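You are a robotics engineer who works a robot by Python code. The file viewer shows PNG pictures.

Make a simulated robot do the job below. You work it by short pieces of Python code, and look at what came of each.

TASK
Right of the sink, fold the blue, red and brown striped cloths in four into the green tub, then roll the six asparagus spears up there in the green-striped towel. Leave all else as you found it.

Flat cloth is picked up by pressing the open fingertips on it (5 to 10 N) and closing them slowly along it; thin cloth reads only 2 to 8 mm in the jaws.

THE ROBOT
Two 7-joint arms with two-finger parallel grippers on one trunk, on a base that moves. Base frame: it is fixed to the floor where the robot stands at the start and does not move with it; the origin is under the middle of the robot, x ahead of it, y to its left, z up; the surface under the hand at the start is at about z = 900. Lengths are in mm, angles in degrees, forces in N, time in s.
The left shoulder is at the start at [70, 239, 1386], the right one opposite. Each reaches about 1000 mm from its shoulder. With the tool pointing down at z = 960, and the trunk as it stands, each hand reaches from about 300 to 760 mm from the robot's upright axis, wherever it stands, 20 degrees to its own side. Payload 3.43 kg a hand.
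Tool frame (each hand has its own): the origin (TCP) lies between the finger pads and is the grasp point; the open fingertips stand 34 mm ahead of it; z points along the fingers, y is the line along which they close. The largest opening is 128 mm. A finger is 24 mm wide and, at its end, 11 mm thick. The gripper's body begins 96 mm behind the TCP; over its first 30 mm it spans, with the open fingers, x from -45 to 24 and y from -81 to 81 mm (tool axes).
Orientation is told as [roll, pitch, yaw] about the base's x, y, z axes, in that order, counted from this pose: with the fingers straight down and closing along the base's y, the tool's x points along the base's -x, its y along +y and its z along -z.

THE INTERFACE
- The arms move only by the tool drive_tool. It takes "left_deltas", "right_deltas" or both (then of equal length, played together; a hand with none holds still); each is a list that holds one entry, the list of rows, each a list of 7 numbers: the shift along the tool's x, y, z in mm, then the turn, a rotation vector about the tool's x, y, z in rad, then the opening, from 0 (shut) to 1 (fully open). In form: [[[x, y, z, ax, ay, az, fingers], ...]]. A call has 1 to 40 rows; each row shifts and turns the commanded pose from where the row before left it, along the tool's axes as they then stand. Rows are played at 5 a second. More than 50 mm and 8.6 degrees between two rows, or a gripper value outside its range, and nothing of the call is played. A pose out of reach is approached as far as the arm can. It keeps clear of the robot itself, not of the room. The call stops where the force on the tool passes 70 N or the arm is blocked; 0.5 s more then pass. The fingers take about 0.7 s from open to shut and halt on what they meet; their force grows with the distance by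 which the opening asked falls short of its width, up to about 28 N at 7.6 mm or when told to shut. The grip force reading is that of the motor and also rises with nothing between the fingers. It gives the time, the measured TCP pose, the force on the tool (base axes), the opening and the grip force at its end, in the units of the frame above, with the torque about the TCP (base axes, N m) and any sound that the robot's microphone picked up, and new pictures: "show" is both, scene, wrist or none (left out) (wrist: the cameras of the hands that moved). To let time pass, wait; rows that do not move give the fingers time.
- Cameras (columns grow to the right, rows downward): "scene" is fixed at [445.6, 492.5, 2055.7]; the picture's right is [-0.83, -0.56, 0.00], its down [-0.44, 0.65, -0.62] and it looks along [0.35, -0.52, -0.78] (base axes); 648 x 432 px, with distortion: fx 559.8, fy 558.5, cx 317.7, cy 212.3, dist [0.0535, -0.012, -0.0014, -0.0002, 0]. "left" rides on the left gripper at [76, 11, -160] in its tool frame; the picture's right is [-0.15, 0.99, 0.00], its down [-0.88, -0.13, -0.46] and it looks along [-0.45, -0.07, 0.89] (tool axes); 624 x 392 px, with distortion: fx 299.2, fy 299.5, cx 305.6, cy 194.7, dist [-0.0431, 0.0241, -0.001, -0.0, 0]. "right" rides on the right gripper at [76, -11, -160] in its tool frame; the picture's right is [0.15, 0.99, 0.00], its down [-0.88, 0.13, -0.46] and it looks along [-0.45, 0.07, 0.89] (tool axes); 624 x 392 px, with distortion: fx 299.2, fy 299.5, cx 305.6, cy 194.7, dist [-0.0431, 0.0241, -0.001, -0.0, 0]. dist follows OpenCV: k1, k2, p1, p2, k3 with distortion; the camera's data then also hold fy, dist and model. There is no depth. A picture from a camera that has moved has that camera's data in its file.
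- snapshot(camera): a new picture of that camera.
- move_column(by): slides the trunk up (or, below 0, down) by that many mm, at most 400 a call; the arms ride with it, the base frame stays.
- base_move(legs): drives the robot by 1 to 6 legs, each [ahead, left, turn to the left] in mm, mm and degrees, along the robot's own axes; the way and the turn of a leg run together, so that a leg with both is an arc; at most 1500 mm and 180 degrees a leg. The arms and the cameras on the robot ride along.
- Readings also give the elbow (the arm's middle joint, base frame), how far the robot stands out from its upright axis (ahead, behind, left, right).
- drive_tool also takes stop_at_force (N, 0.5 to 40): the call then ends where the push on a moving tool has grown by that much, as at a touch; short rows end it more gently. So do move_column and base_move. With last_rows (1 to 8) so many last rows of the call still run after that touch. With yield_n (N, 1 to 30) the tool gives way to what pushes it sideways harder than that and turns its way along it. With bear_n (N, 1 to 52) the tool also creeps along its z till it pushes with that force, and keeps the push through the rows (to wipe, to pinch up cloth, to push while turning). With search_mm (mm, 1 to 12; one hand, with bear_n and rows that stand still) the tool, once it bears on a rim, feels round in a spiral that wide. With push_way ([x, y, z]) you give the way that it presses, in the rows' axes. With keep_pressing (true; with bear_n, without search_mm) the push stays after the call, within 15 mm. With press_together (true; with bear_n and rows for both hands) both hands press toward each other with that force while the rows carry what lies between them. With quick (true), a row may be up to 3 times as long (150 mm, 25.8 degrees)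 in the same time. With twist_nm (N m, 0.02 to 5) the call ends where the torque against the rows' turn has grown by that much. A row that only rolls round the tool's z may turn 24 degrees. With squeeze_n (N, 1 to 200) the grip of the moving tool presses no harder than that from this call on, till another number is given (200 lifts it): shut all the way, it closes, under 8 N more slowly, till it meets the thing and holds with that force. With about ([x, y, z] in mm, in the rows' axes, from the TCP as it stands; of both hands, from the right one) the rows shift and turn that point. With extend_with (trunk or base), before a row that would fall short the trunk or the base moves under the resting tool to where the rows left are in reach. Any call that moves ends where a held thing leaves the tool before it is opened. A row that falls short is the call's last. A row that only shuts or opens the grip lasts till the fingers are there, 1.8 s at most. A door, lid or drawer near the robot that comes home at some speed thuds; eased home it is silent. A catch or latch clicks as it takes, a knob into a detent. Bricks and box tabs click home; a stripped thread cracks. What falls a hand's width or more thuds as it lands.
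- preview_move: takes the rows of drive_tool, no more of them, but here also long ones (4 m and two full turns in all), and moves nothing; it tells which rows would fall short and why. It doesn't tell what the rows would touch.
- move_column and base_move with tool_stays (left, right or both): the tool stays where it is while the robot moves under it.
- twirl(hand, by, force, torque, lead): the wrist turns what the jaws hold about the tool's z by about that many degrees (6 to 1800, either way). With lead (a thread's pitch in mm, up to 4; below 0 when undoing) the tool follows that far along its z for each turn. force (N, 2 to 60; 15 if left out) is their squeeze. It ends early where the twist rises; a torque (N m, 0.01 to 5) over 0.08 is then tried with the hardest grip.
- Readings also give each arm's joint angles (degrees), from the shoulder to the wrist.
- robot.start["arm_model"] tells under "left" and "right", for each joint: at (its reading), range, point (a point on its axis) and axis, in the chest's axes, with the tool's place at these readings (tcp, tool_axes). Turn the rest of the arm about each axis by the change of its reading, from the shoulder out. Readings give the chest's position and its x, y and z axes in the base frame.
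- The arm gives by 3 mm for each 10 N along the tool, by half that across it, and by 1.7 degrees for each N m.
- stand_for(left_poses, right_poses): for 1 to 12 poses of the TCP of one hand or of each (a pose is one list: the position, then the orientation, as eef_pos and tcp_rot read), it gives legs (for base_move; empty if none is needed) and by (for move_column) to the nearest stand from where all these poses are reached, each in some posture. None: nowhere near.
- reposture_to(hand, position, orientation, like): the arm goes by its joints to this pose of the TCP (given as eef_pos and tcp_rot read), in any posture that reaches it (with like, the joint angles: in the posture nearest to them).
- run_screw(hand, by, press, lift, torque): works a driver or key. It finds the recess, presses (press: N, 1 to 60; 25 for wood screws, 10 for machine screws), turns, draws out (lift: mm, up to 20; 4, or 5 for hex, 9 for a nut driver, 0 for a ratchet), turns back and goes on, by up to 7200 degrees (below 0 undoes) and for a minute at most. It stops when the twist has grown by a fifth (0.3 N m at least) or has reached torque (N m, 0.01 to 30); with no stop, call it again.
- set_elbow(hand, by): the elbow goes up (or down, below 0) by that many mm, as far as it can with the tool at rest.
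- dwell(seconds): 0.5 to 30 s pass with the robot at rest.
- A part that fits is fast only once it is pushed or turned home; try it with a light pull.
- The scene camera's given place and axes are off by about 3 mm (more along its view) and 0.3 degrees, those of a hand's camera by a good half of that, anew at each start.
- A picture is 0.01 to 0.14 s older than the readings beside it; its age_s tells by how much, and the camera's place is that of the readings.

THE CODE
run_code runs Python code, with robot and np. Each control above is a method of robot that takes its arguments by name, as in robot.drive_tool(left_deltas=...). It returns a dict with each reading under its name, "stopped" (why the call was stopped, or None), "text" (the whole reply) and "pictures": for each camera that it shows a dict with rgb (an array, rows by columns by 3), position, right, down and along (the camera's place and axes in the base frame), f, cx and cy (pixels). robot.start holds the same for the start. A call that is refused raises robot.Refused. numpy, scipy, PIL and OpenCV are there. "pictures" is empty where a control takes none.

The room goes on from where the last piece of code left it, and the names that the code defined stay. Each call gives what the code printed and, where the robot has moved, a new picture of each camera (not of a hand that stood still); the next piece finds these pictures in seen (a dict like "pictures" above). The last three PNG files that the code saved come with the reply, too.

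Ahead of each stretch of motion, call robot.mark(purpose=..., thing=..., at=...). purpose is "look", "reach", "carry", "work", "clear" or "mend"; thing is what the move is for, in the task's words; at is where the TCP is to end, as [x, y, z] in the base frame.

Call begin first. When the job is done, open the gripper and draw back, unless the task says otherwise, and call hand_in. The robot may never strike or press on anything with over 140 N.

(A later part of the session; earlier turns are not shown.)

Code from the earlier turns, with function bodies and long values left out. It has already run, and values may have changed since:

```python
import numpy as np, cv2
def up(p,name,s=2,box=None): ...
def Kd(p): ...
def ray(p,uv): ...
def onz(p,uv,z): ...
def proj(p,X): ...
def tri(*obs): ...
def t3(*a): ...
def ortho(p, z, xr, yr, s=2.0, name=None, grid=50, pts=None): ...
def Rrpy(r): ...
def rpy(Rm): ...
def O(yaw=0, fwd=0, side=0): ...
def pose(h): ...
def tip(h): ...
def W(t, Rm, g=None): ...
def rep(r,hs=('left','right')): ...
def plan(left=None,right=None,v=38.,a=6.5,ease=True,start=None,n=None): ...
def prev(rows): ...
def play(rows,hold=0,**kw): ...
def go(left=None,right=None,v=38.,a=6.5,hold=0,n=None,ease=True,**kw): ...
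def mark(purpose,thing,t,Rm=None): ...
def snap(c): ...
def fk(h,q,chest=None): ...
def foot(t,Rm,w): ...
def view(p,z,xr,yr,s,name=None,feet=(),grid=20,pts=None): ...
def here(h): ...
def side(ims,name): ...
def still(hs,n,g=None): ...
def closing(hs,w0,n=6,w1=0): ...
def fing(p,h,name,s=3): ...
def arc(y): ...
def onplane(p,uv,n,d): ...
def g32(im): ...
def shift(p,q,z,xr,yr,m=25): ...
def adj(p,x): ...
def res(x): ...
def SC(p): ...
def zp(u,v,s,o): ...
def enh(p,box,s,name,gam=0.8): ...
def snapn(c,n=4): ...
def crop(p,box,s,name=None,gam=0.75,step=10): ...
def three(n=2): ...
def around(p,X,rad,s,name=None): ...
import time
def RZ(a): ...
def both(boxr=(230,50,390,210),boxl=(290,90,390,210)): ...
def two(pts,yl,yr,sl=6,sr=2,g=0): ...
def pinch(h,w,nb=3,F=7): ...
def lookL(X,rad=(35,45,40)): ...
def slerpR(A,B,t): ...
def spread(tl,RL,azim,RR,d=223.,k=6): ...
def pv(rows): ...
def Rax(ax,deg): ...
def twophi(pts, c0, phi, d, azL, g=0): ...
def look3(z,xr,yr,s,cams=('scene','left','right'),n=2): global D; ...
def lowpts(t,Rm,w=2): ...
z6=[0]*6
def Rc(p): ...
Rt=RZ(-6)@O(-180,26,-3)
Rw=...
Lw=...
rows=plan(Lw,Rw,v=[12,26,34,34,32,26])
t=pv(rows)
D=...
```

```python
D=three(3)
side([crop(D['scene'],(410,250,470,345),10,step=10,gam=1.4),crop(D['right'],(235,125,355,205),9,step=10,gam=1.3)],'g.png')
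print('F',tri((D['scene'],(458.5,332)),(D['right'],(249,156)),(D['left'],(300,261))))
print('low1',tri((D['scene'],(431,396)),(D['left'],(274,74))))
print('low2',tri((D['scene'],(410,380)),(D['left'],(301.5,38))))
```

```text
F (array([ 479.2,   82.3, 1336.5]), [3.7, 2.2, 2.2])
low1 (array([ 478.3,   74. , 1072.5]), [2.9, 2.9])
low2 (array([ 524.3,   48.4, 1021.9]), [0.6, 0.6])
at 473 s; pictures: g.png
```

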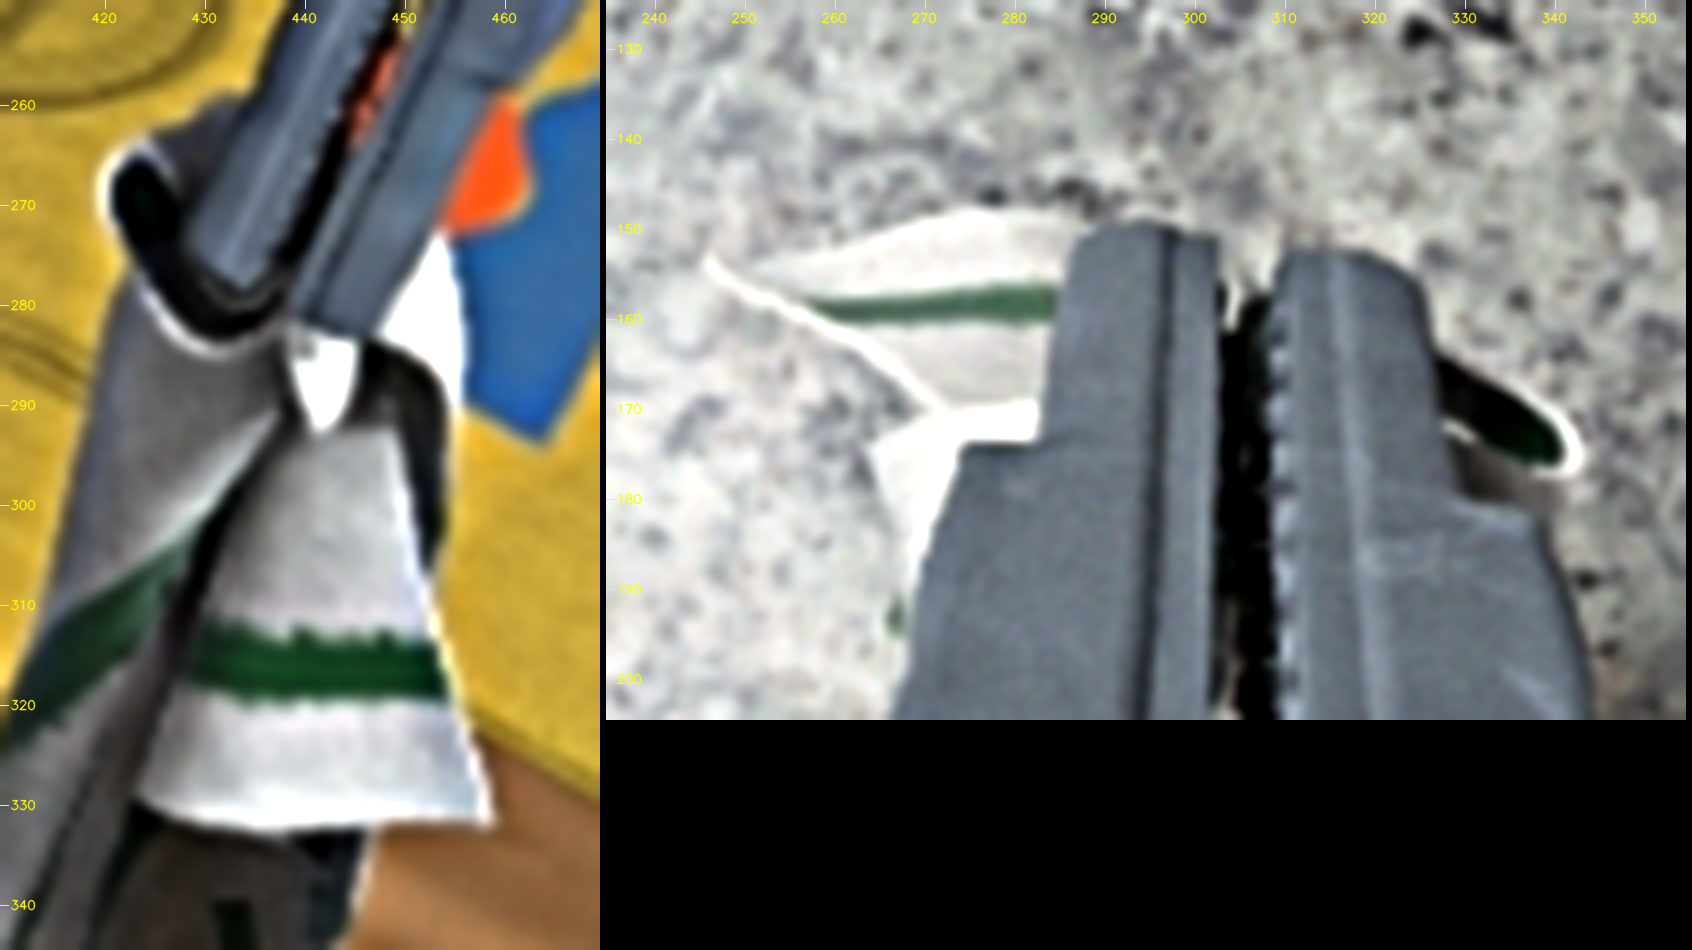

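```python
Rb2=RZ(-90)@O(-90,0,28)
Rw=[W((520,90,1350),Rb2,0)]
Lw=[W((528,250,1290),O(-90,0,-72),24)]
rows=plan(Lw,Rw,a=5.5);t=pv(rows);print(t)
if 'every row' in t:
    mark('work','green-striped towel',Rw[-1][0],Rw[-1][1])
    r=play(rows,hold=4)
    time.sleep(2.0)
    D=three(1)
    Cg=tip('right')+np.array([11,53,-78.]);print(Cg)
    side([around(D[c],Cg,60,5.2) for c in('scene','left','right')],'h.png')
```

```text
n=18 every row is in reach
t 477.5 stopped: None
  left tip [ 528.5  250.2 1289.5] rpy [-0.4, -72.1, -89.3] F [3.2, -0.8, -3.5] w 23.9 gf 0.0 q [84, 74, -85, 104, 158, -61, -80] elb [215.0, 644.0, 1377.0]
  right tip [ 519.6   90.  1350.2] rpy [0.1, 27.8, -179.9] F [-1.0, 1.4, -0.2] w 3.1 gf 9.4 q [148, -1, -118, 110, -66, 56, 96] elb [305.9, -203.0, 1746.0]
  | left_mean force: [3.43, -0.68, -3.39]
  | right_mean force: [-0.94, 1.21, -0.2]
  | left joints allow a turn about the tool's z of: [100.0, -250.0]
  | right joints allow a turn about the tool's z of: [110.0, -270.0]
[ 530.55720104  142.96833481 1272.22429265]
at 478 s; pictures: scene, right, left, h.png
```

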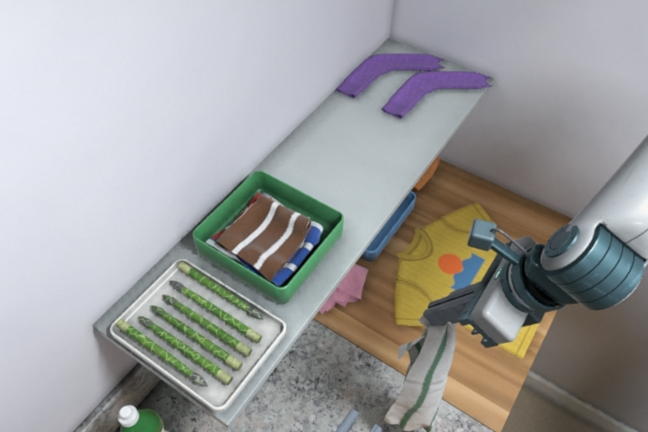

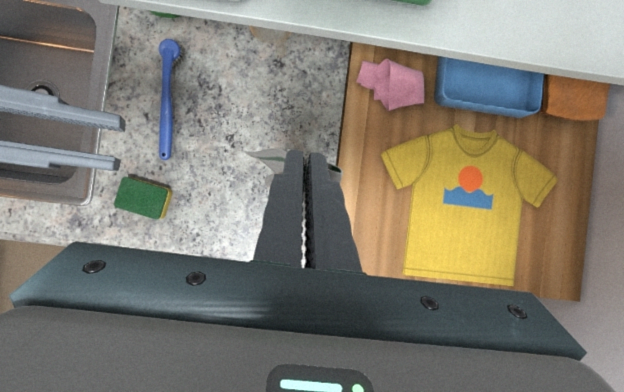

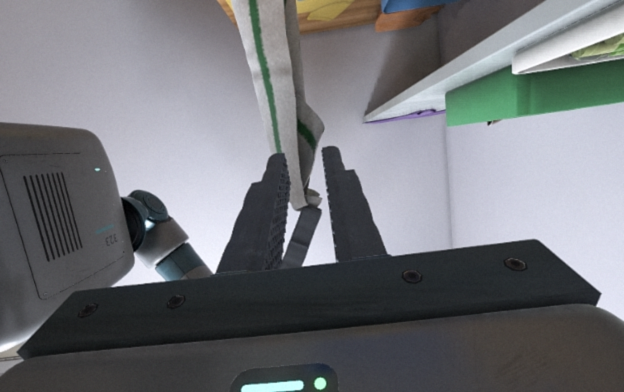

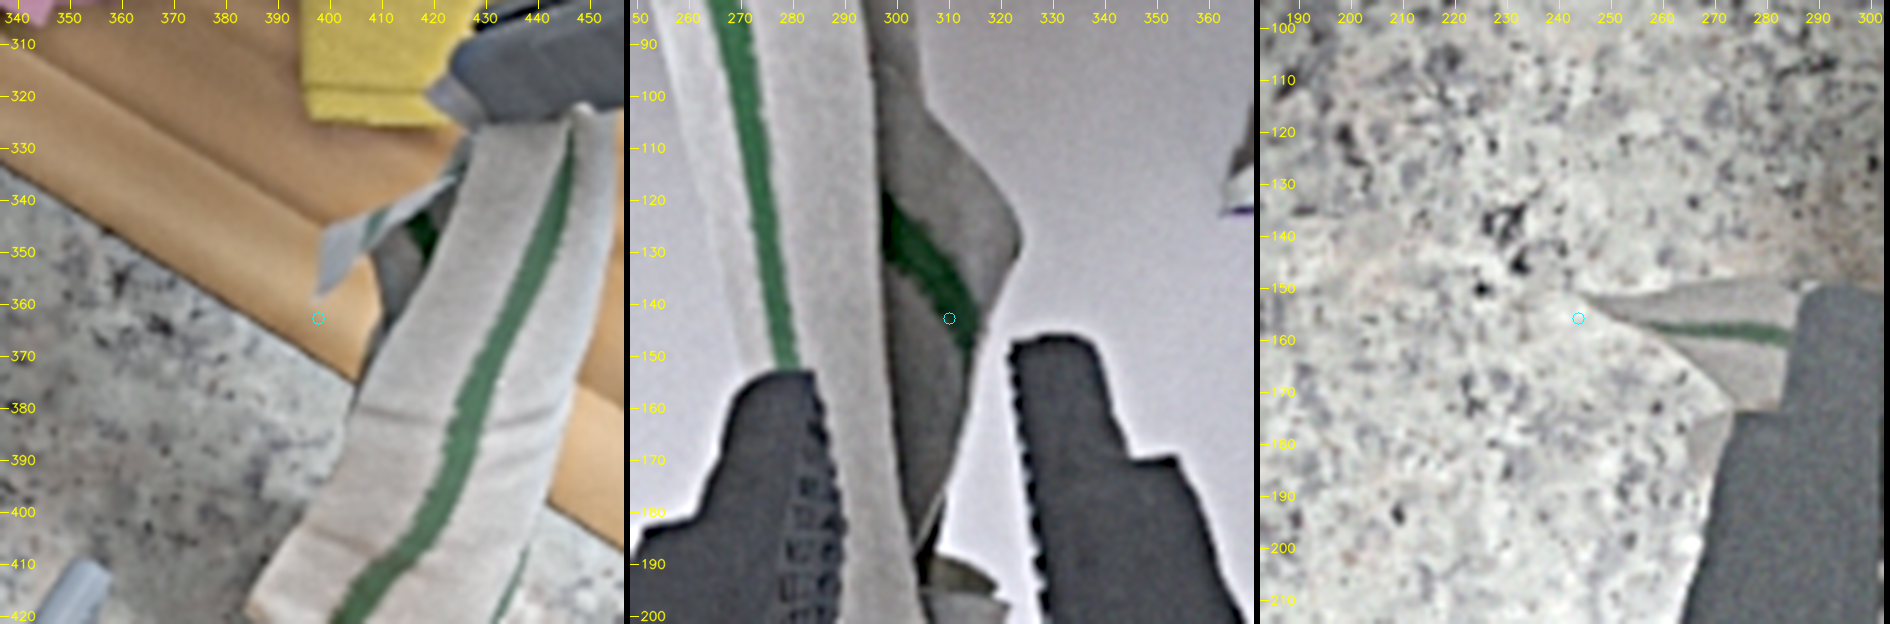

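```python
D=three(3)
print('F',tri((D['scene'],(397.5,359)),(D['right'],(243,152))),tri((D['scene'],(397.5,359)),(D['right'],(243,152)),(D['left'],(318,139))))
print('bulge',tri((D['scene'],(398.5,346)),(D['left'],(323,128))))
print('edge',tri((D['scene'],(424,334)),(D['left'],(309,177))),tri((D['scene'],(408,350)),(D['left'],(314.5,146))))
for v_ in(120,150,170):
    u_=296+(v_-120)*0.06
    print('hem',v_,[tri((D['scene'],s_),(D['left'],(u_,v_))) for s_ in((425,340),(418,355),(411,364),(406,378))])
side([around(D[c],(535,140,1272),45,7) for c in('scene','left','right')],'a.png')
```

```text
F (array([ 532.5,  142.5, 1282. ]), [0.1, 0.1]) (array([ 535.6,  141.2, 1271. ]), [3.9, 3.4, 3.9])
bulge (array([ 545.4,  112.4, 1257.5]), [1.1, 1.1])
edge (array([ 519.6,  100.6, 1311.4]), [3.3, 3.3]) (array([ 530.9,  118.4, 1275.8]), [3.6, 3.6])
hem 120 [(array([ 516.3,   72.4, 1241.1]), [1.2, 1.2]), (array([ 515.7,  101.5, 1243.5]), [1.2, 1.2]), (array([ 517.1,  121.2, 1245.3]), [1.0, 1.0]), (array([ 515.7,  145.2, 1247.1]), [3.9, 3.9])]
hem 150 [(array([ 513.6,   91.4, 1278.3]), [0.2, 0.2]), (array([ 513.3,  117.9, 1277.9]), [2.0, 2.0]), (array([ 514.8,  136. , 1277.8]), [1.7, 1.7]), (array([ 513.5,  158. , 1277.4]), [4.5, 4.5])]
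hem 170 [(array([ 512. ,  103.3, 1301.6]), [0.3, 0.3]), (array([ 511.8,  128.3, 1299.6]), [2.4, 2.4]), (array([ 513.3,  145.3, 1298.4]), [2.1, 2.1]), (array([ 512.2,  166.2, 1296.6]), [4.8, 4.8])]
at 478 s; pictures: a.png
```

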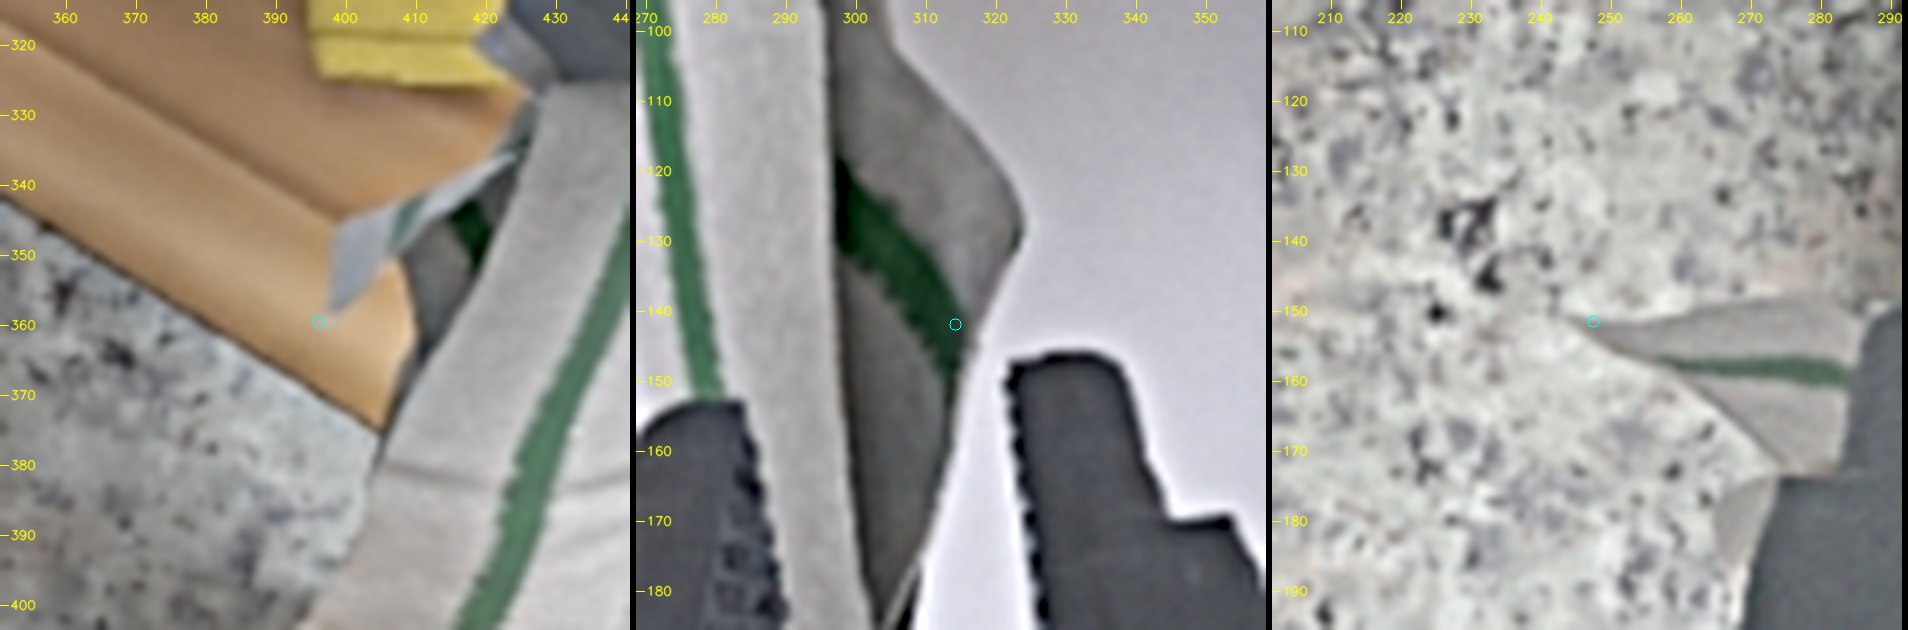

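```python
zf=np.array([0.2,-0.85,-0.48]);zf/=np.linalg.norm(zf)
yf=np.array([0.93,0.05,0.3]);yf-=zf*(yf@zf);yf/=np.linalg.norm(yf)
RLg=np.c_[np.cross(yf,zf),yf,zf]
tg=np.array([538.5,119,1268.])
mark('reach','green-striped towel',tg,RLg)
rows=plan([W(tg-zf*50,RLg,24),W(tg,RLg,24)],v=[28,14]);t=pv(rows);print(t)
if 'every row' in t:
    r=play(rows)
    D=three(1)
    side([around(D[c],(535,130,1272),45,7) for c in('scene','left','right')],'b.png')
```

```text
n=9 every row is in reach
t 480.2 stopped: None
  left tip [ 538.   119.  1267.5] rpy [32.9, -55.0, -114.9] F [2.6, -0.8, -2.7] w 23.9 gf 0.1 q [94, 66, -92, 124, 121, -33, -55] elb [275.0, 617.0, 1401.0]
  | left joints allow a turn about the tool's z of: [120.0, -260.0]
at 481 s; pictures: scene, left, b.png
```

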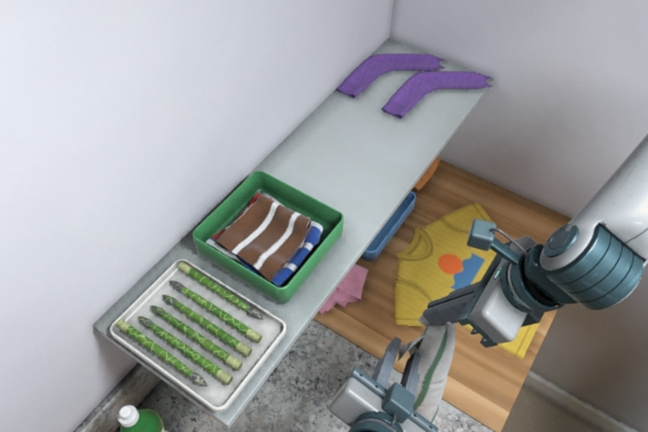

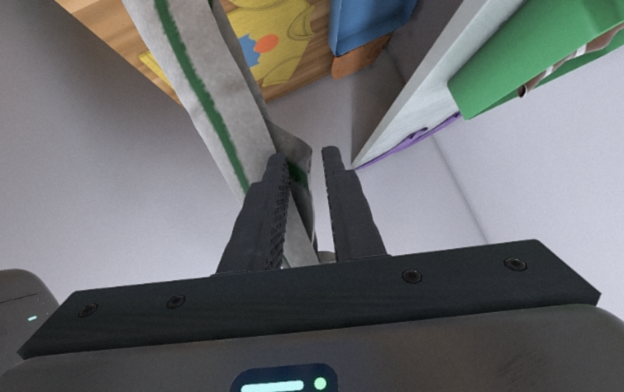

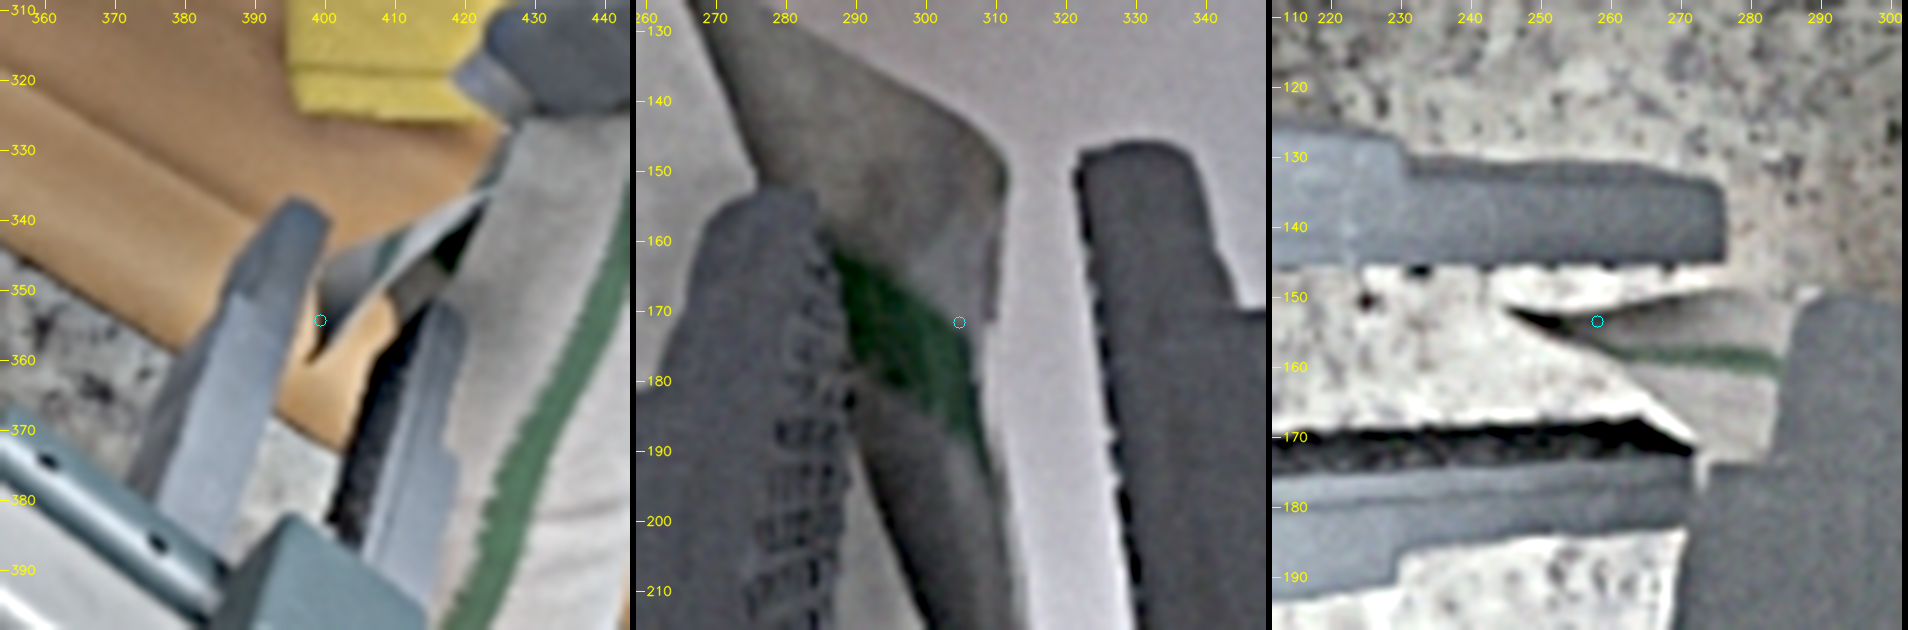

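```python
r=play({'left':[z6+[0.0]]})
if 1.0<r['left_grip_width']<4.5 and r['left_grasp_force']>6:
    RL1=O(-90,5,-45)
    mark('work','green-striped towel',(525,262,1310),RL1)
    r=go([W((535,180,1285),slerpR(RLg,RL1,.5),0),W((525,262,1310),RL1,0)],v=12,ease=False,stop_at_force=9)
    print(np.linalg.norm(tip('left')-tip('right')),r['right_grip_width'],r['right_grasp_force'],r['right_contact_force'])
    D=three(1)
    side([crop(D['scene'],(340,280,480,432),6,step=20,gam=1.2),crop(D['right'],(100,60,380,230),3.8,step=20,gam=1.2)],'c.png')
```

```text
t 481.7 stopped: None
  left tip [ 538.2  118.6 1267.7] rpy [32.8, -55.1, -114.9] F [2.7, -0.8, -3.1] w 1.8 gf 28.0 q [94, 66, -92, 124, 121, -33, -55] elb [276.0, 616.0, 1400.0]
  | left_mean force: [2.73, -0.73, -2.85]
  | right_mean force: [-0.76, 1.49, -0.55]
  | left joints allow a turn about the tool's z of: [120.0, -260.0]
t 485.8 stopped: stopped in row 8 (left hand): the force on the tool changed by as much as was asked; the commanded pose now lies on the row's line, as far along as the tool got
  left tip [ 533.8  188.2 1289.2] rpy [14.5, -50.3, -98.5] F [1.2, -4.8, -0.9] w 1.8 gf 28.6 q [101, 69, -91, 118, 128, -52, -51] elb [250.0, 628.0, 1421.0]
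  | left joints allow a turn about the tool's z of: [130.0, -250.0]
  | stopped in row 8 (left hand): the force on the tool changed by as much as was asked; the commanded pose now lies on the row's line, as far along as the tool got
112.98997640856601 3.1 8.6 [0.0, 5.1, -2.1]
at 487 s; pictures: scene, right, left, c.png
```

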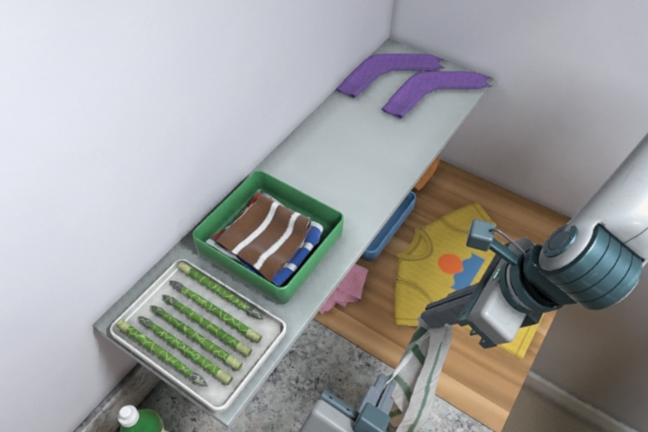

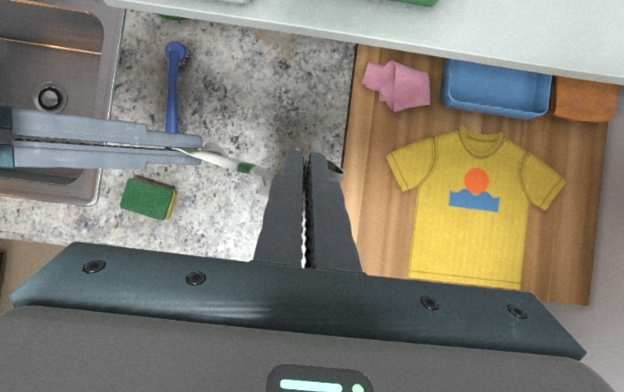

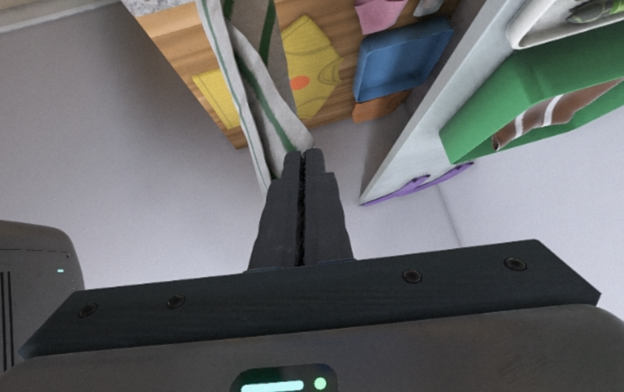

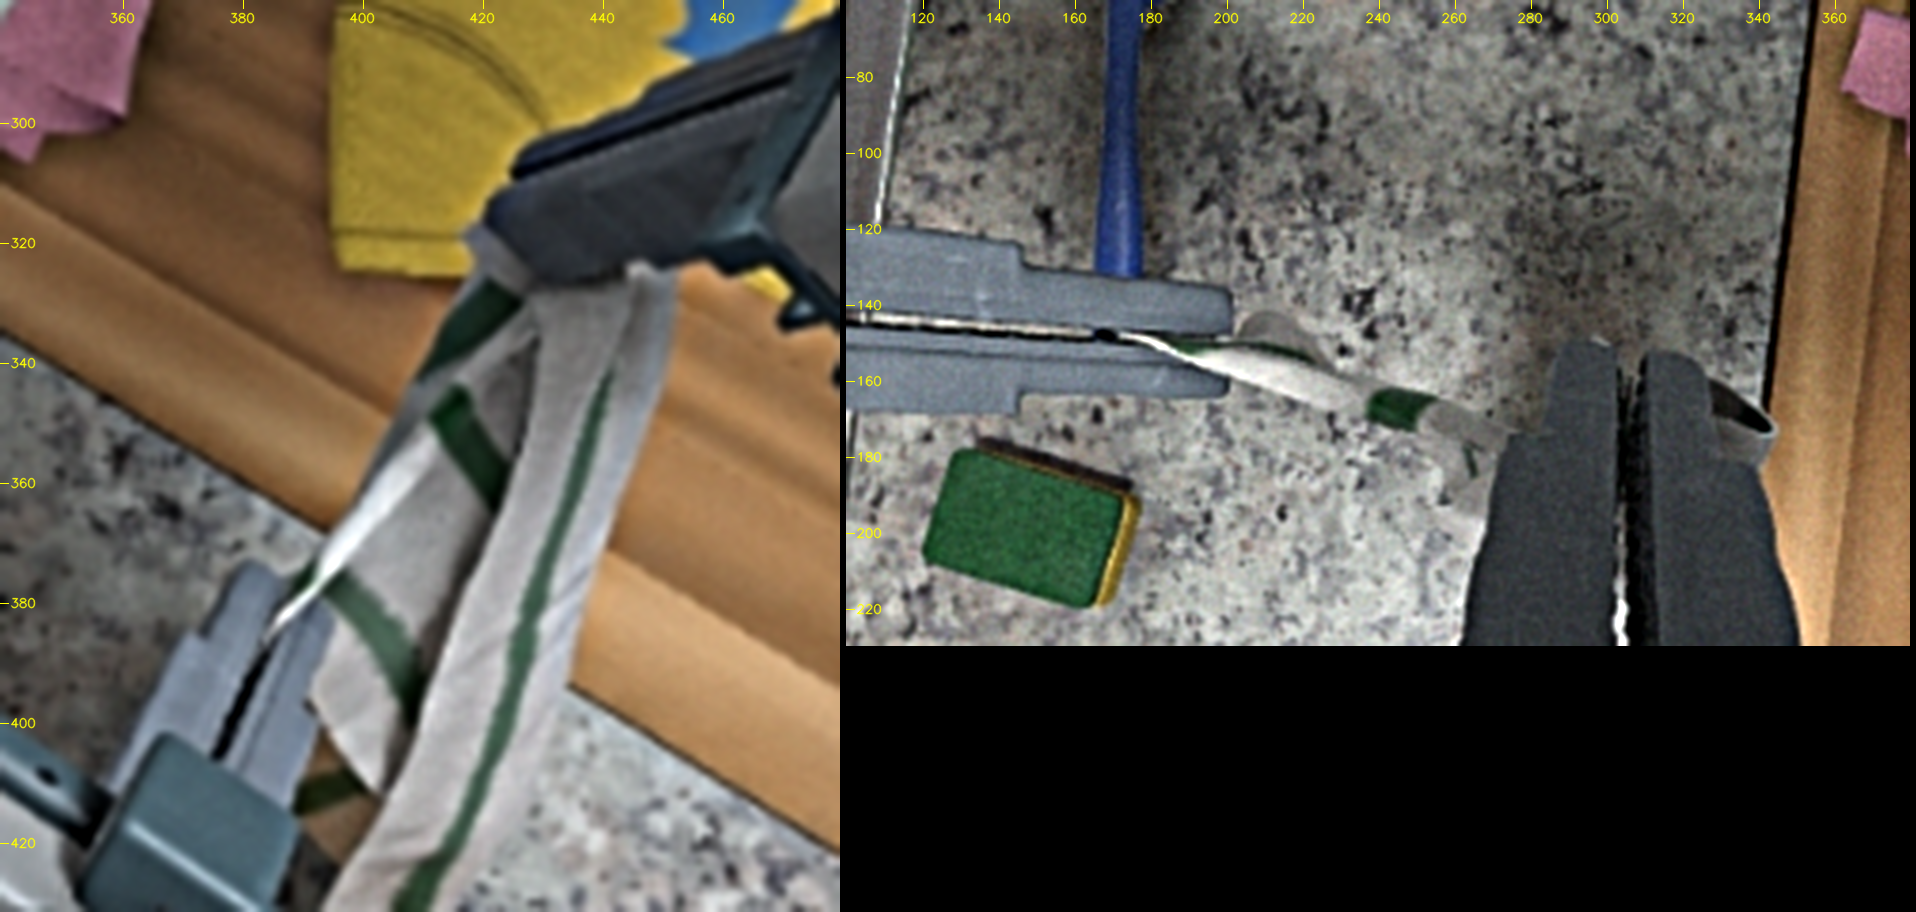

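```python
tr0=tip('right');tl0=tip('left');u0=(tl0-tr0)/np.linalg.norm(tl0-tr0)
u1=np.array([0.40,0.38,-0.83]);u1/=np.linalg.norm(u1);um=(u0+u1)/np.linalg.norm(u0+u1)
RL2=O(-90,5,-65)
mark('mend','green-striped towel',tr0+u1*150,RL2)
r=go([W(tr0+um*104,slerpR(pose('left')[1],RL2,.5),0),W(tr0+u1*104,RL2,0)],v=16)
r=go([W(tr0+u1*160,RL2,0)],v=5,ease=False,stop_at_force=15)
print(np.linalg.norm(tip('left')-tip('right')),r['right_grip_width'],r['right_grasp_force'],r['right_contact_force'])
D=three(1)
side([crop(D['scene'],(340,280,480,432),6,step=20,gam=1.2),crop(D['right'],(180,40,380,230),4.8,step=20,gam=1.2)],'d.png')
```

```text
t 488.5 stopped: None
  left tip [ 565.4  135.2 1260.3] rpy [4.5, -64.4, -89.3] F [2.6, -0.3, -2.8] w 1.8 gf 28.0 q [87, 63, -88, 112, 139, -43, -61] elb [291.0, 608.0, 1379.0]
  | left joints allow a turn about the tool's z of: [120.0, -250.0]
t 491.2 stopped: None
  left tip [ 585.2  154.2 1216.4] rpy [5.2, -64.9, -89.9] F [2.9, -0.8, -2.9] w 1.8 gf 27.6 q [82, 63, -88, 107, 142, -44, -70] elb [293.0, 606.0, 1357.0]
  | left joints allow a turn about the tool's z of: [110.0, -260.0]
159.9286486863273 2.6 7.3 [-0.9, 1.4, -0.5]
at 492 s; pictures: scene, left, d.png
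```

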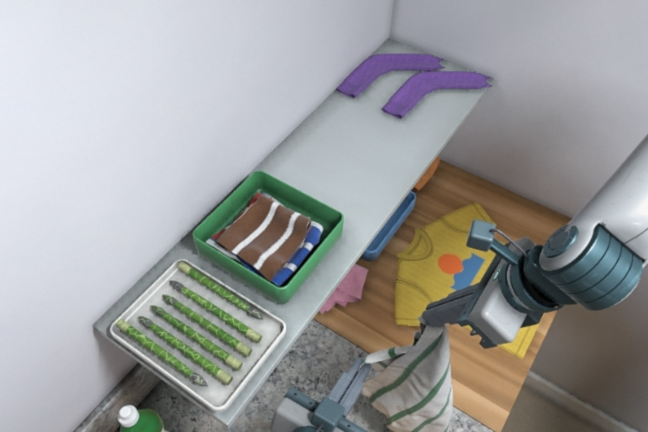

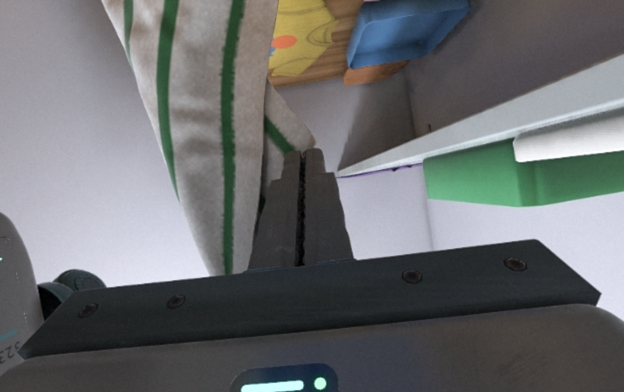

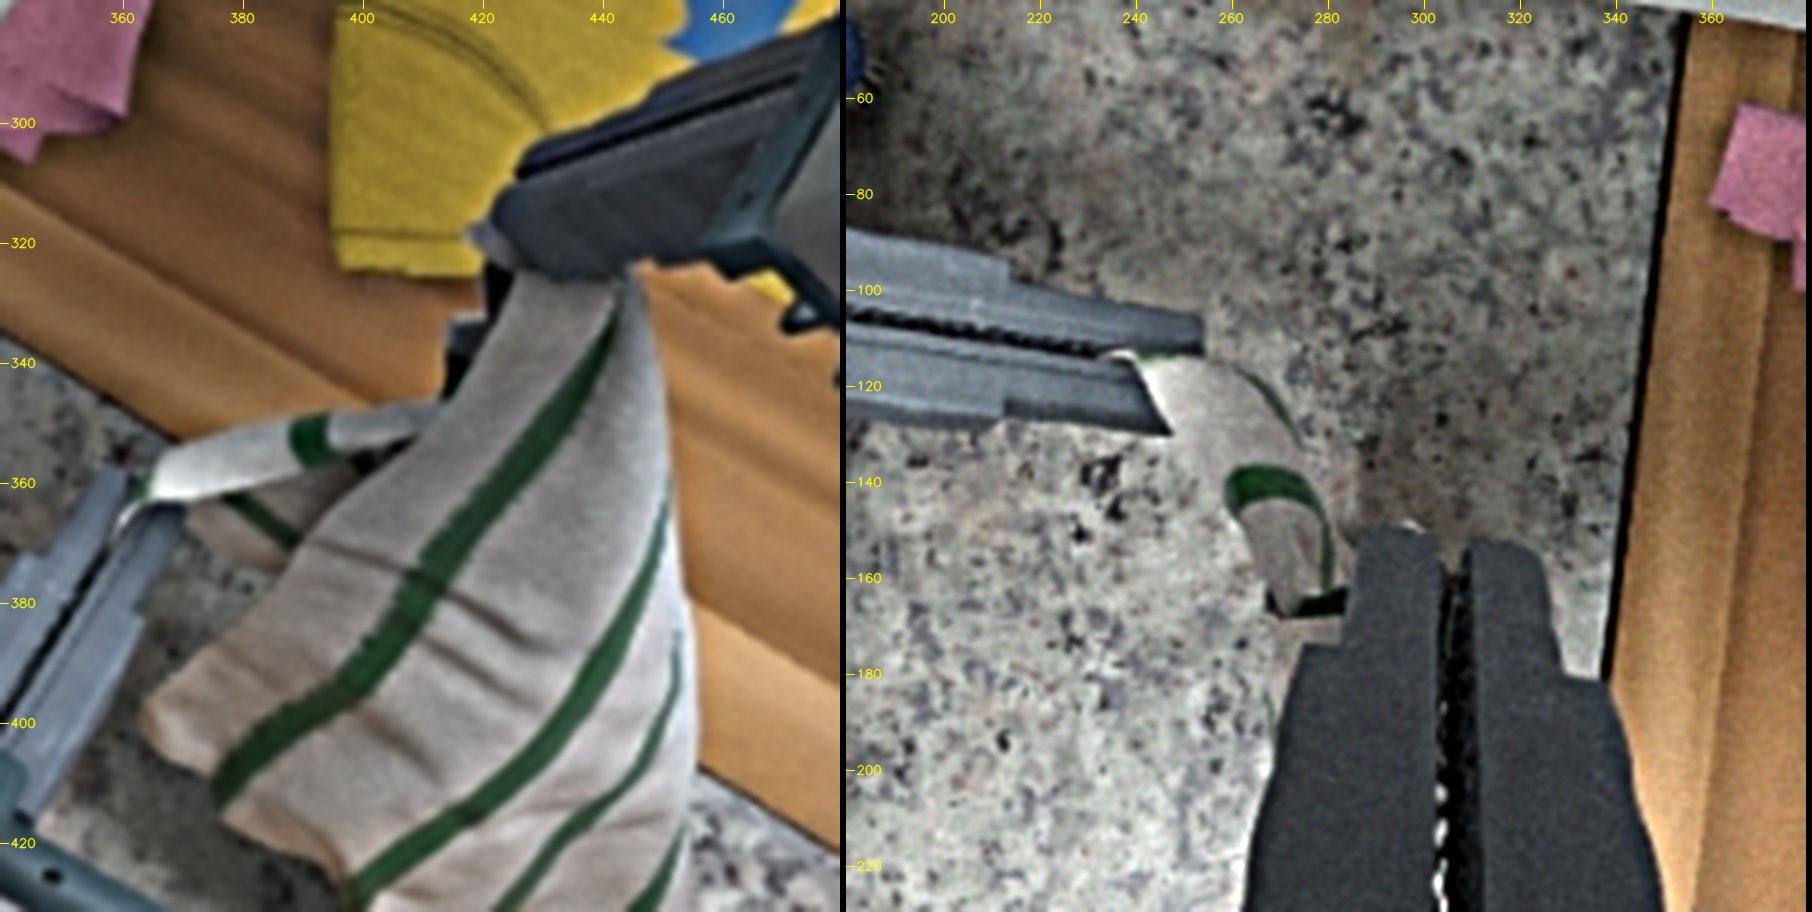

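```python
Lw=[W((555,195,1262),O(-90,5,-55),0),W((510,232,1305),O(-90,5,-35),0),W((480,250,1325),O(-90,4,-10),0)]
Rw=[W((512,78,1350),RZ(-62)@O(-90,0,34),0),W((495,64,1338),RZ(-30)@O(-90,0,44),0),W((480,56,1322),O(-90,0,56),0)]
print([round(float(np.linalg.norm(a_[0]-b_[0]))) for a_,b_ in zip(Lw,Rw)])
rows=plan(Lw,Rw,a=6);t=pv(rows);print(t)
if 'every row' in t:
    mark('work','green-striped towel',Lw[-1][0],Lw[-1][1])
    r=play(rows)
    r=go([W((480,272,1325),O(-90,4,-6),0)],[W((480,40,1322),O(-90,0,56),0)],v=3,ease=False,stop_at_force=3)
    print(np.linalg.norm(tip('left')-tip('right')))
    time.sleep(1.5)
    D=three(1)
    side([crop(D['scene'],(370,270,530,432),5.5,step=20,gam=1.2),crop(D['right'],(200,0,420,220),4,step=20,gam=1.2)],'e.png')
```

```text
[153, 172, 194]
n=18 every row is in reach
t 498.6 stopped: None
  left tip [ 480.5  251.  1323.9] rpy [4.1, -10.3, -89.9] F [0.5, -0.9, -0.9] w 1.8 gf 27.9 q [121, 58, -94, 121, 116, -89, -24] elb [291.0, 584.0, 1518.0]
  right tip [ 480.1   56.3 1322. ] rpy [0.2, 55.9, -90.0] F [0.7, -2.3, -0.9] w 2.6 gf 6.8 q [111, 41, -102, 125, -61, 28, -17] elb [394.0, -495.0, 1508.0]
  | left joints allow a turn about the tool's z of: [150.0, -210.0]
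  | right joints allow a turn about the tool's z of: [290.0, -160.0]
t 500.5 stopped: stopped in row 6 (right hand): the force on the tool changed by as much as was asked; the commanded pose now lies on the row's line, as far along as the tool got
  left tip [ 480.8  262.4 1324.9] rpy [3.8, -7.7, -90.3] F [0.6, -2.4, -1.0] w 1.8 gf 28.3 q [121, 58, -94, 121, 116, -92, -25] elb [292.0, 583.0, 1520.0]
  right tip [ 480.3   46.9 1322. ] rpy [0.1, 56.0, -90.0] F [0.7, -1.7, -1.1] w 2.6 gf 6.9 q [110, 42, -101, 125, -60, 29, -19] elb [389.0, -504.0, 1501.0]
  | left joints allow a turn about the tool's z of: [150.0, -210.0]
  | right joints allow a turn about the tool's z of: [290.0, -160.0]
  | stopped in row 6 (right hand): the force on the tool changed by as much as was asked; the commanded pose now lies on the row's line, as far along as the tool got
215.57568379596148
at 501 s; pictures: scene, right, left, e.png
```

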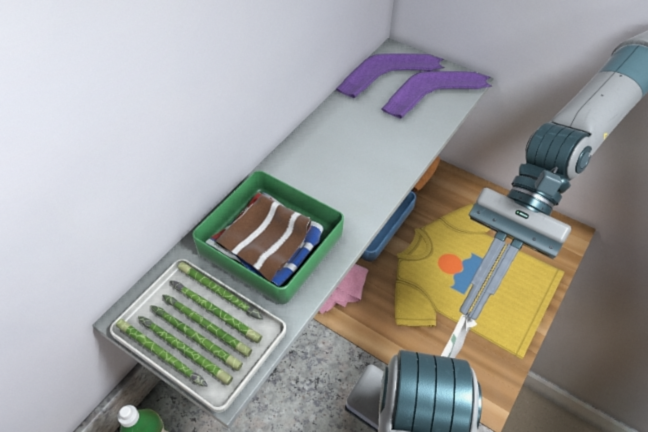

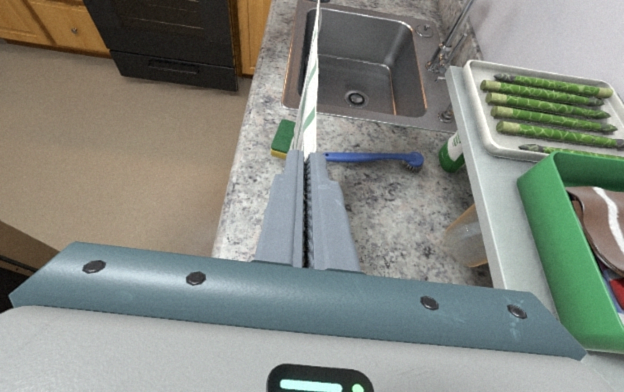

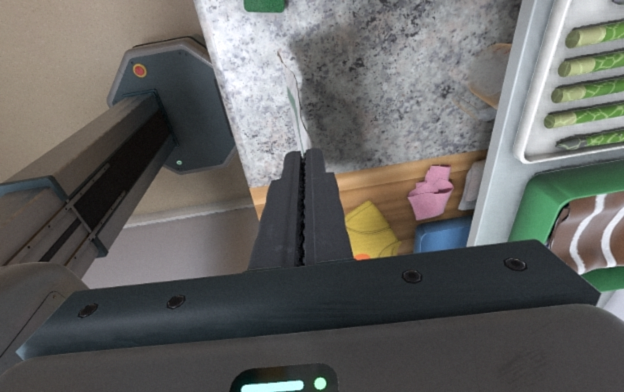

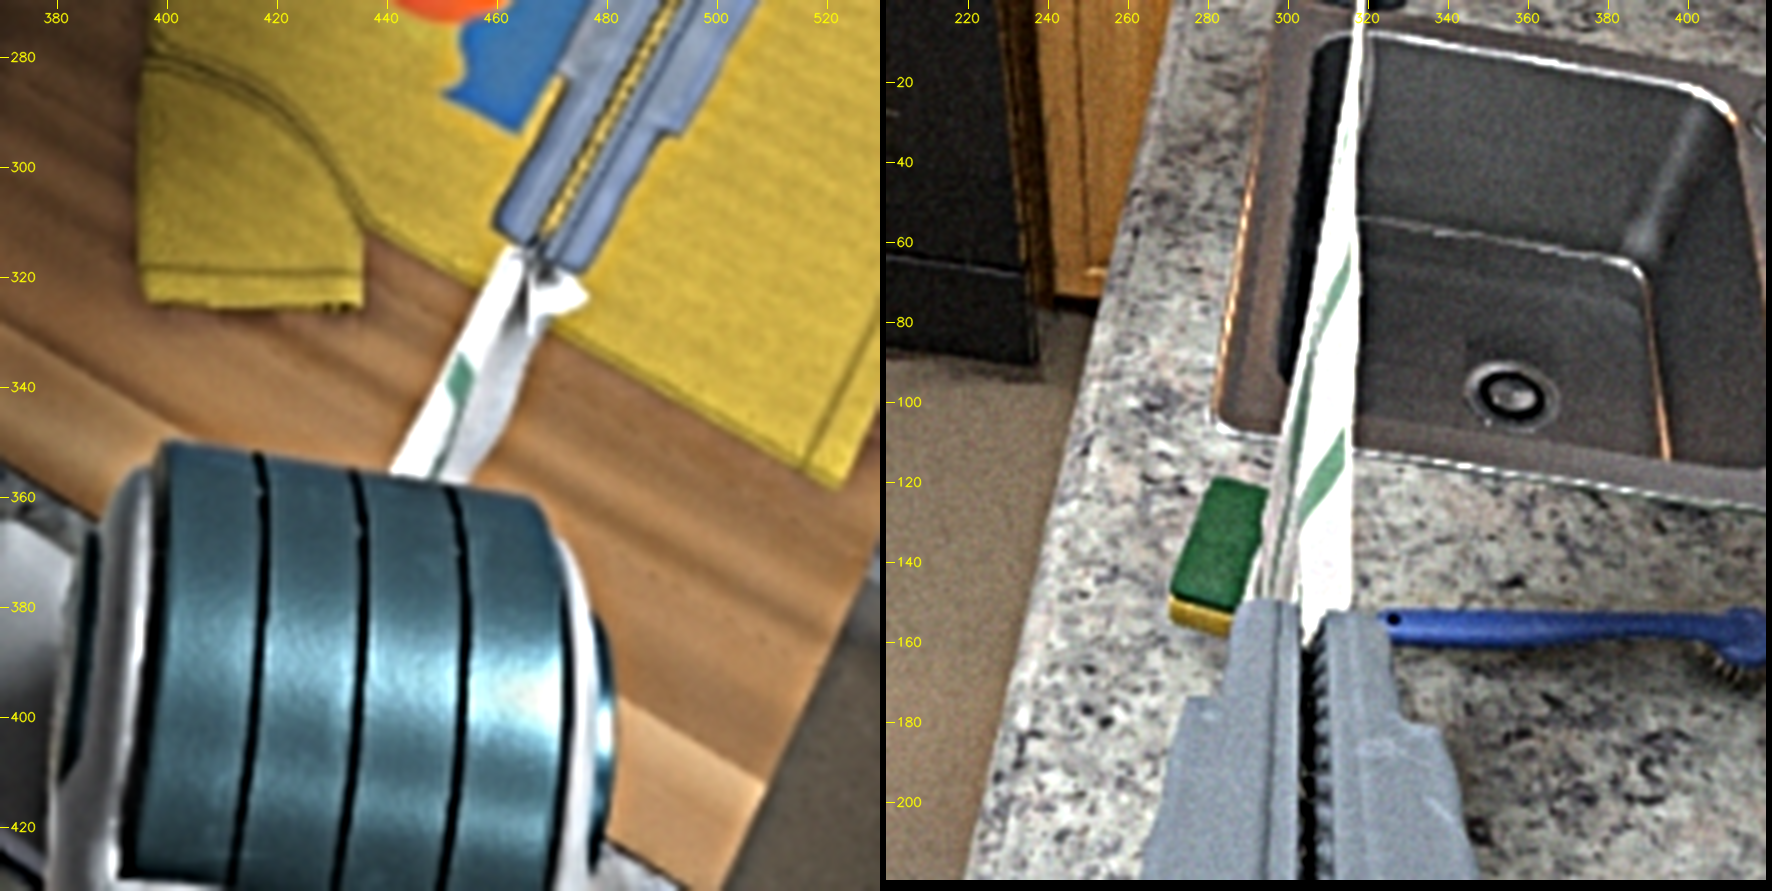

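```python
D=three(3)
side([crop(D['left'],(250,35,350,165),7,step=10,gam=1.3)],'f.png')
for z_ in(950,970,990,1010): print(onz(D['left'],(278,51.5),z_).round())
yl,yr=262,48
P=[(600,1302),(666,1274),(642,1246),(592,1196),(502,1092),(424,992),(384,942),(370,930)]
Lw=[W((x,yl,z),O(-90,fw,-6),0) for (x,z),fw in zip(P,(4,5,8,12,12,6,2,0))]
Rw=[W((x-2,yr,z-2),O(yw,0,sd),0) for (x,z),yw,sd in zip(P,(-90,-90,-86,-78,-60,-42,-28,-22),(56,56,55,53,48,42,36,33))]
print(pv(plan(Lw,Rw,v=30)))
```

```text
[467. 282. 950.]
[468. 285. 970.]
[468. 288. 990.]
[ 468.  291. 1010.]
n=24 every row is in reach
at 501 s; pictures: scene, f.png
```

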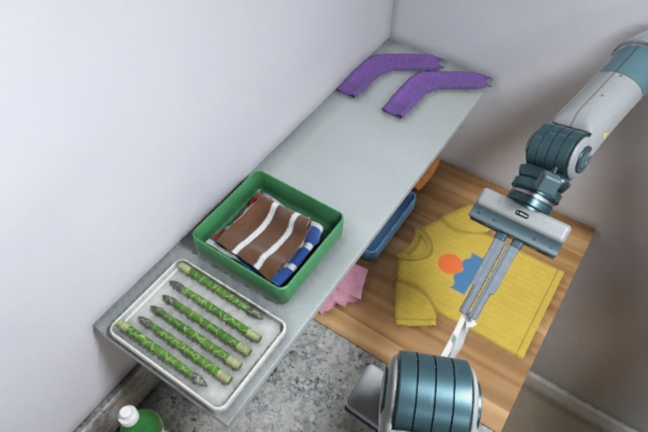

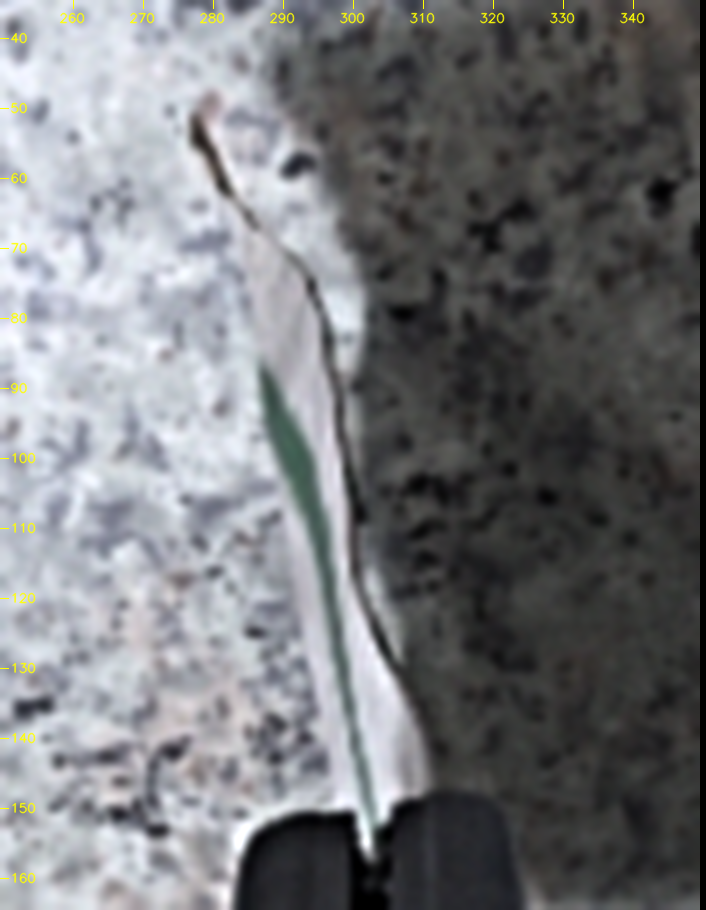

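```python
Lw=[W((668,yl,1312),O(-90,8,-6),0)];Rw=[W((666,yr,1310),O(-90,0,56),0)]
mark('carry','green-striped towel',Lw[-1][0],Lw[-1][1])
rows=plan(Lw,Rw,v=22);t=pv(rows);print(t)
if 'every row' in t:
    r=play(rows,hold=3)
    time.sleep(2)
    D=three(1)
    side([crop(D['scene'],(250,230,430,432),4.6,step=20,gam=1.2),crop(D['left'],(220,20,380,200),5,step=20,gam=1.2)],'g.png')
```

```text
n=11 every row is in reach
t 504.1 stopped: None
  left tip [ 667.5  262.8 1312.4] rpy [7.9, -5.3, -89.9] F [0.3, -0.7, -0.4] w 1.8 gf 27.6 q [113, 43, -96, 91, 104, -90, -42] elb [378.0, 510.0, 1516.0]
  right tip [ 666.    48.8 1309.6] rpy [-0.3, 56.1, -90.1] F [-0.1, -2.4, -1.2] w 2.6 gf 6.5 q [97, 32, -90, 88, -47, 50, -46] elb [448.0, -438.0, 1435.0]
  | left_mean force: [0.66, -0.78, -0.38]
  | right_mean force: [0.06, -2.4, -1.07]
  | left joints allow a turn about the tool's z of: [130.0, -220.0]
  | right joints allow a turn about the tool's z of: [270.0, -140.0]
at 506 s; pictures: scene, right, left, g.png
```

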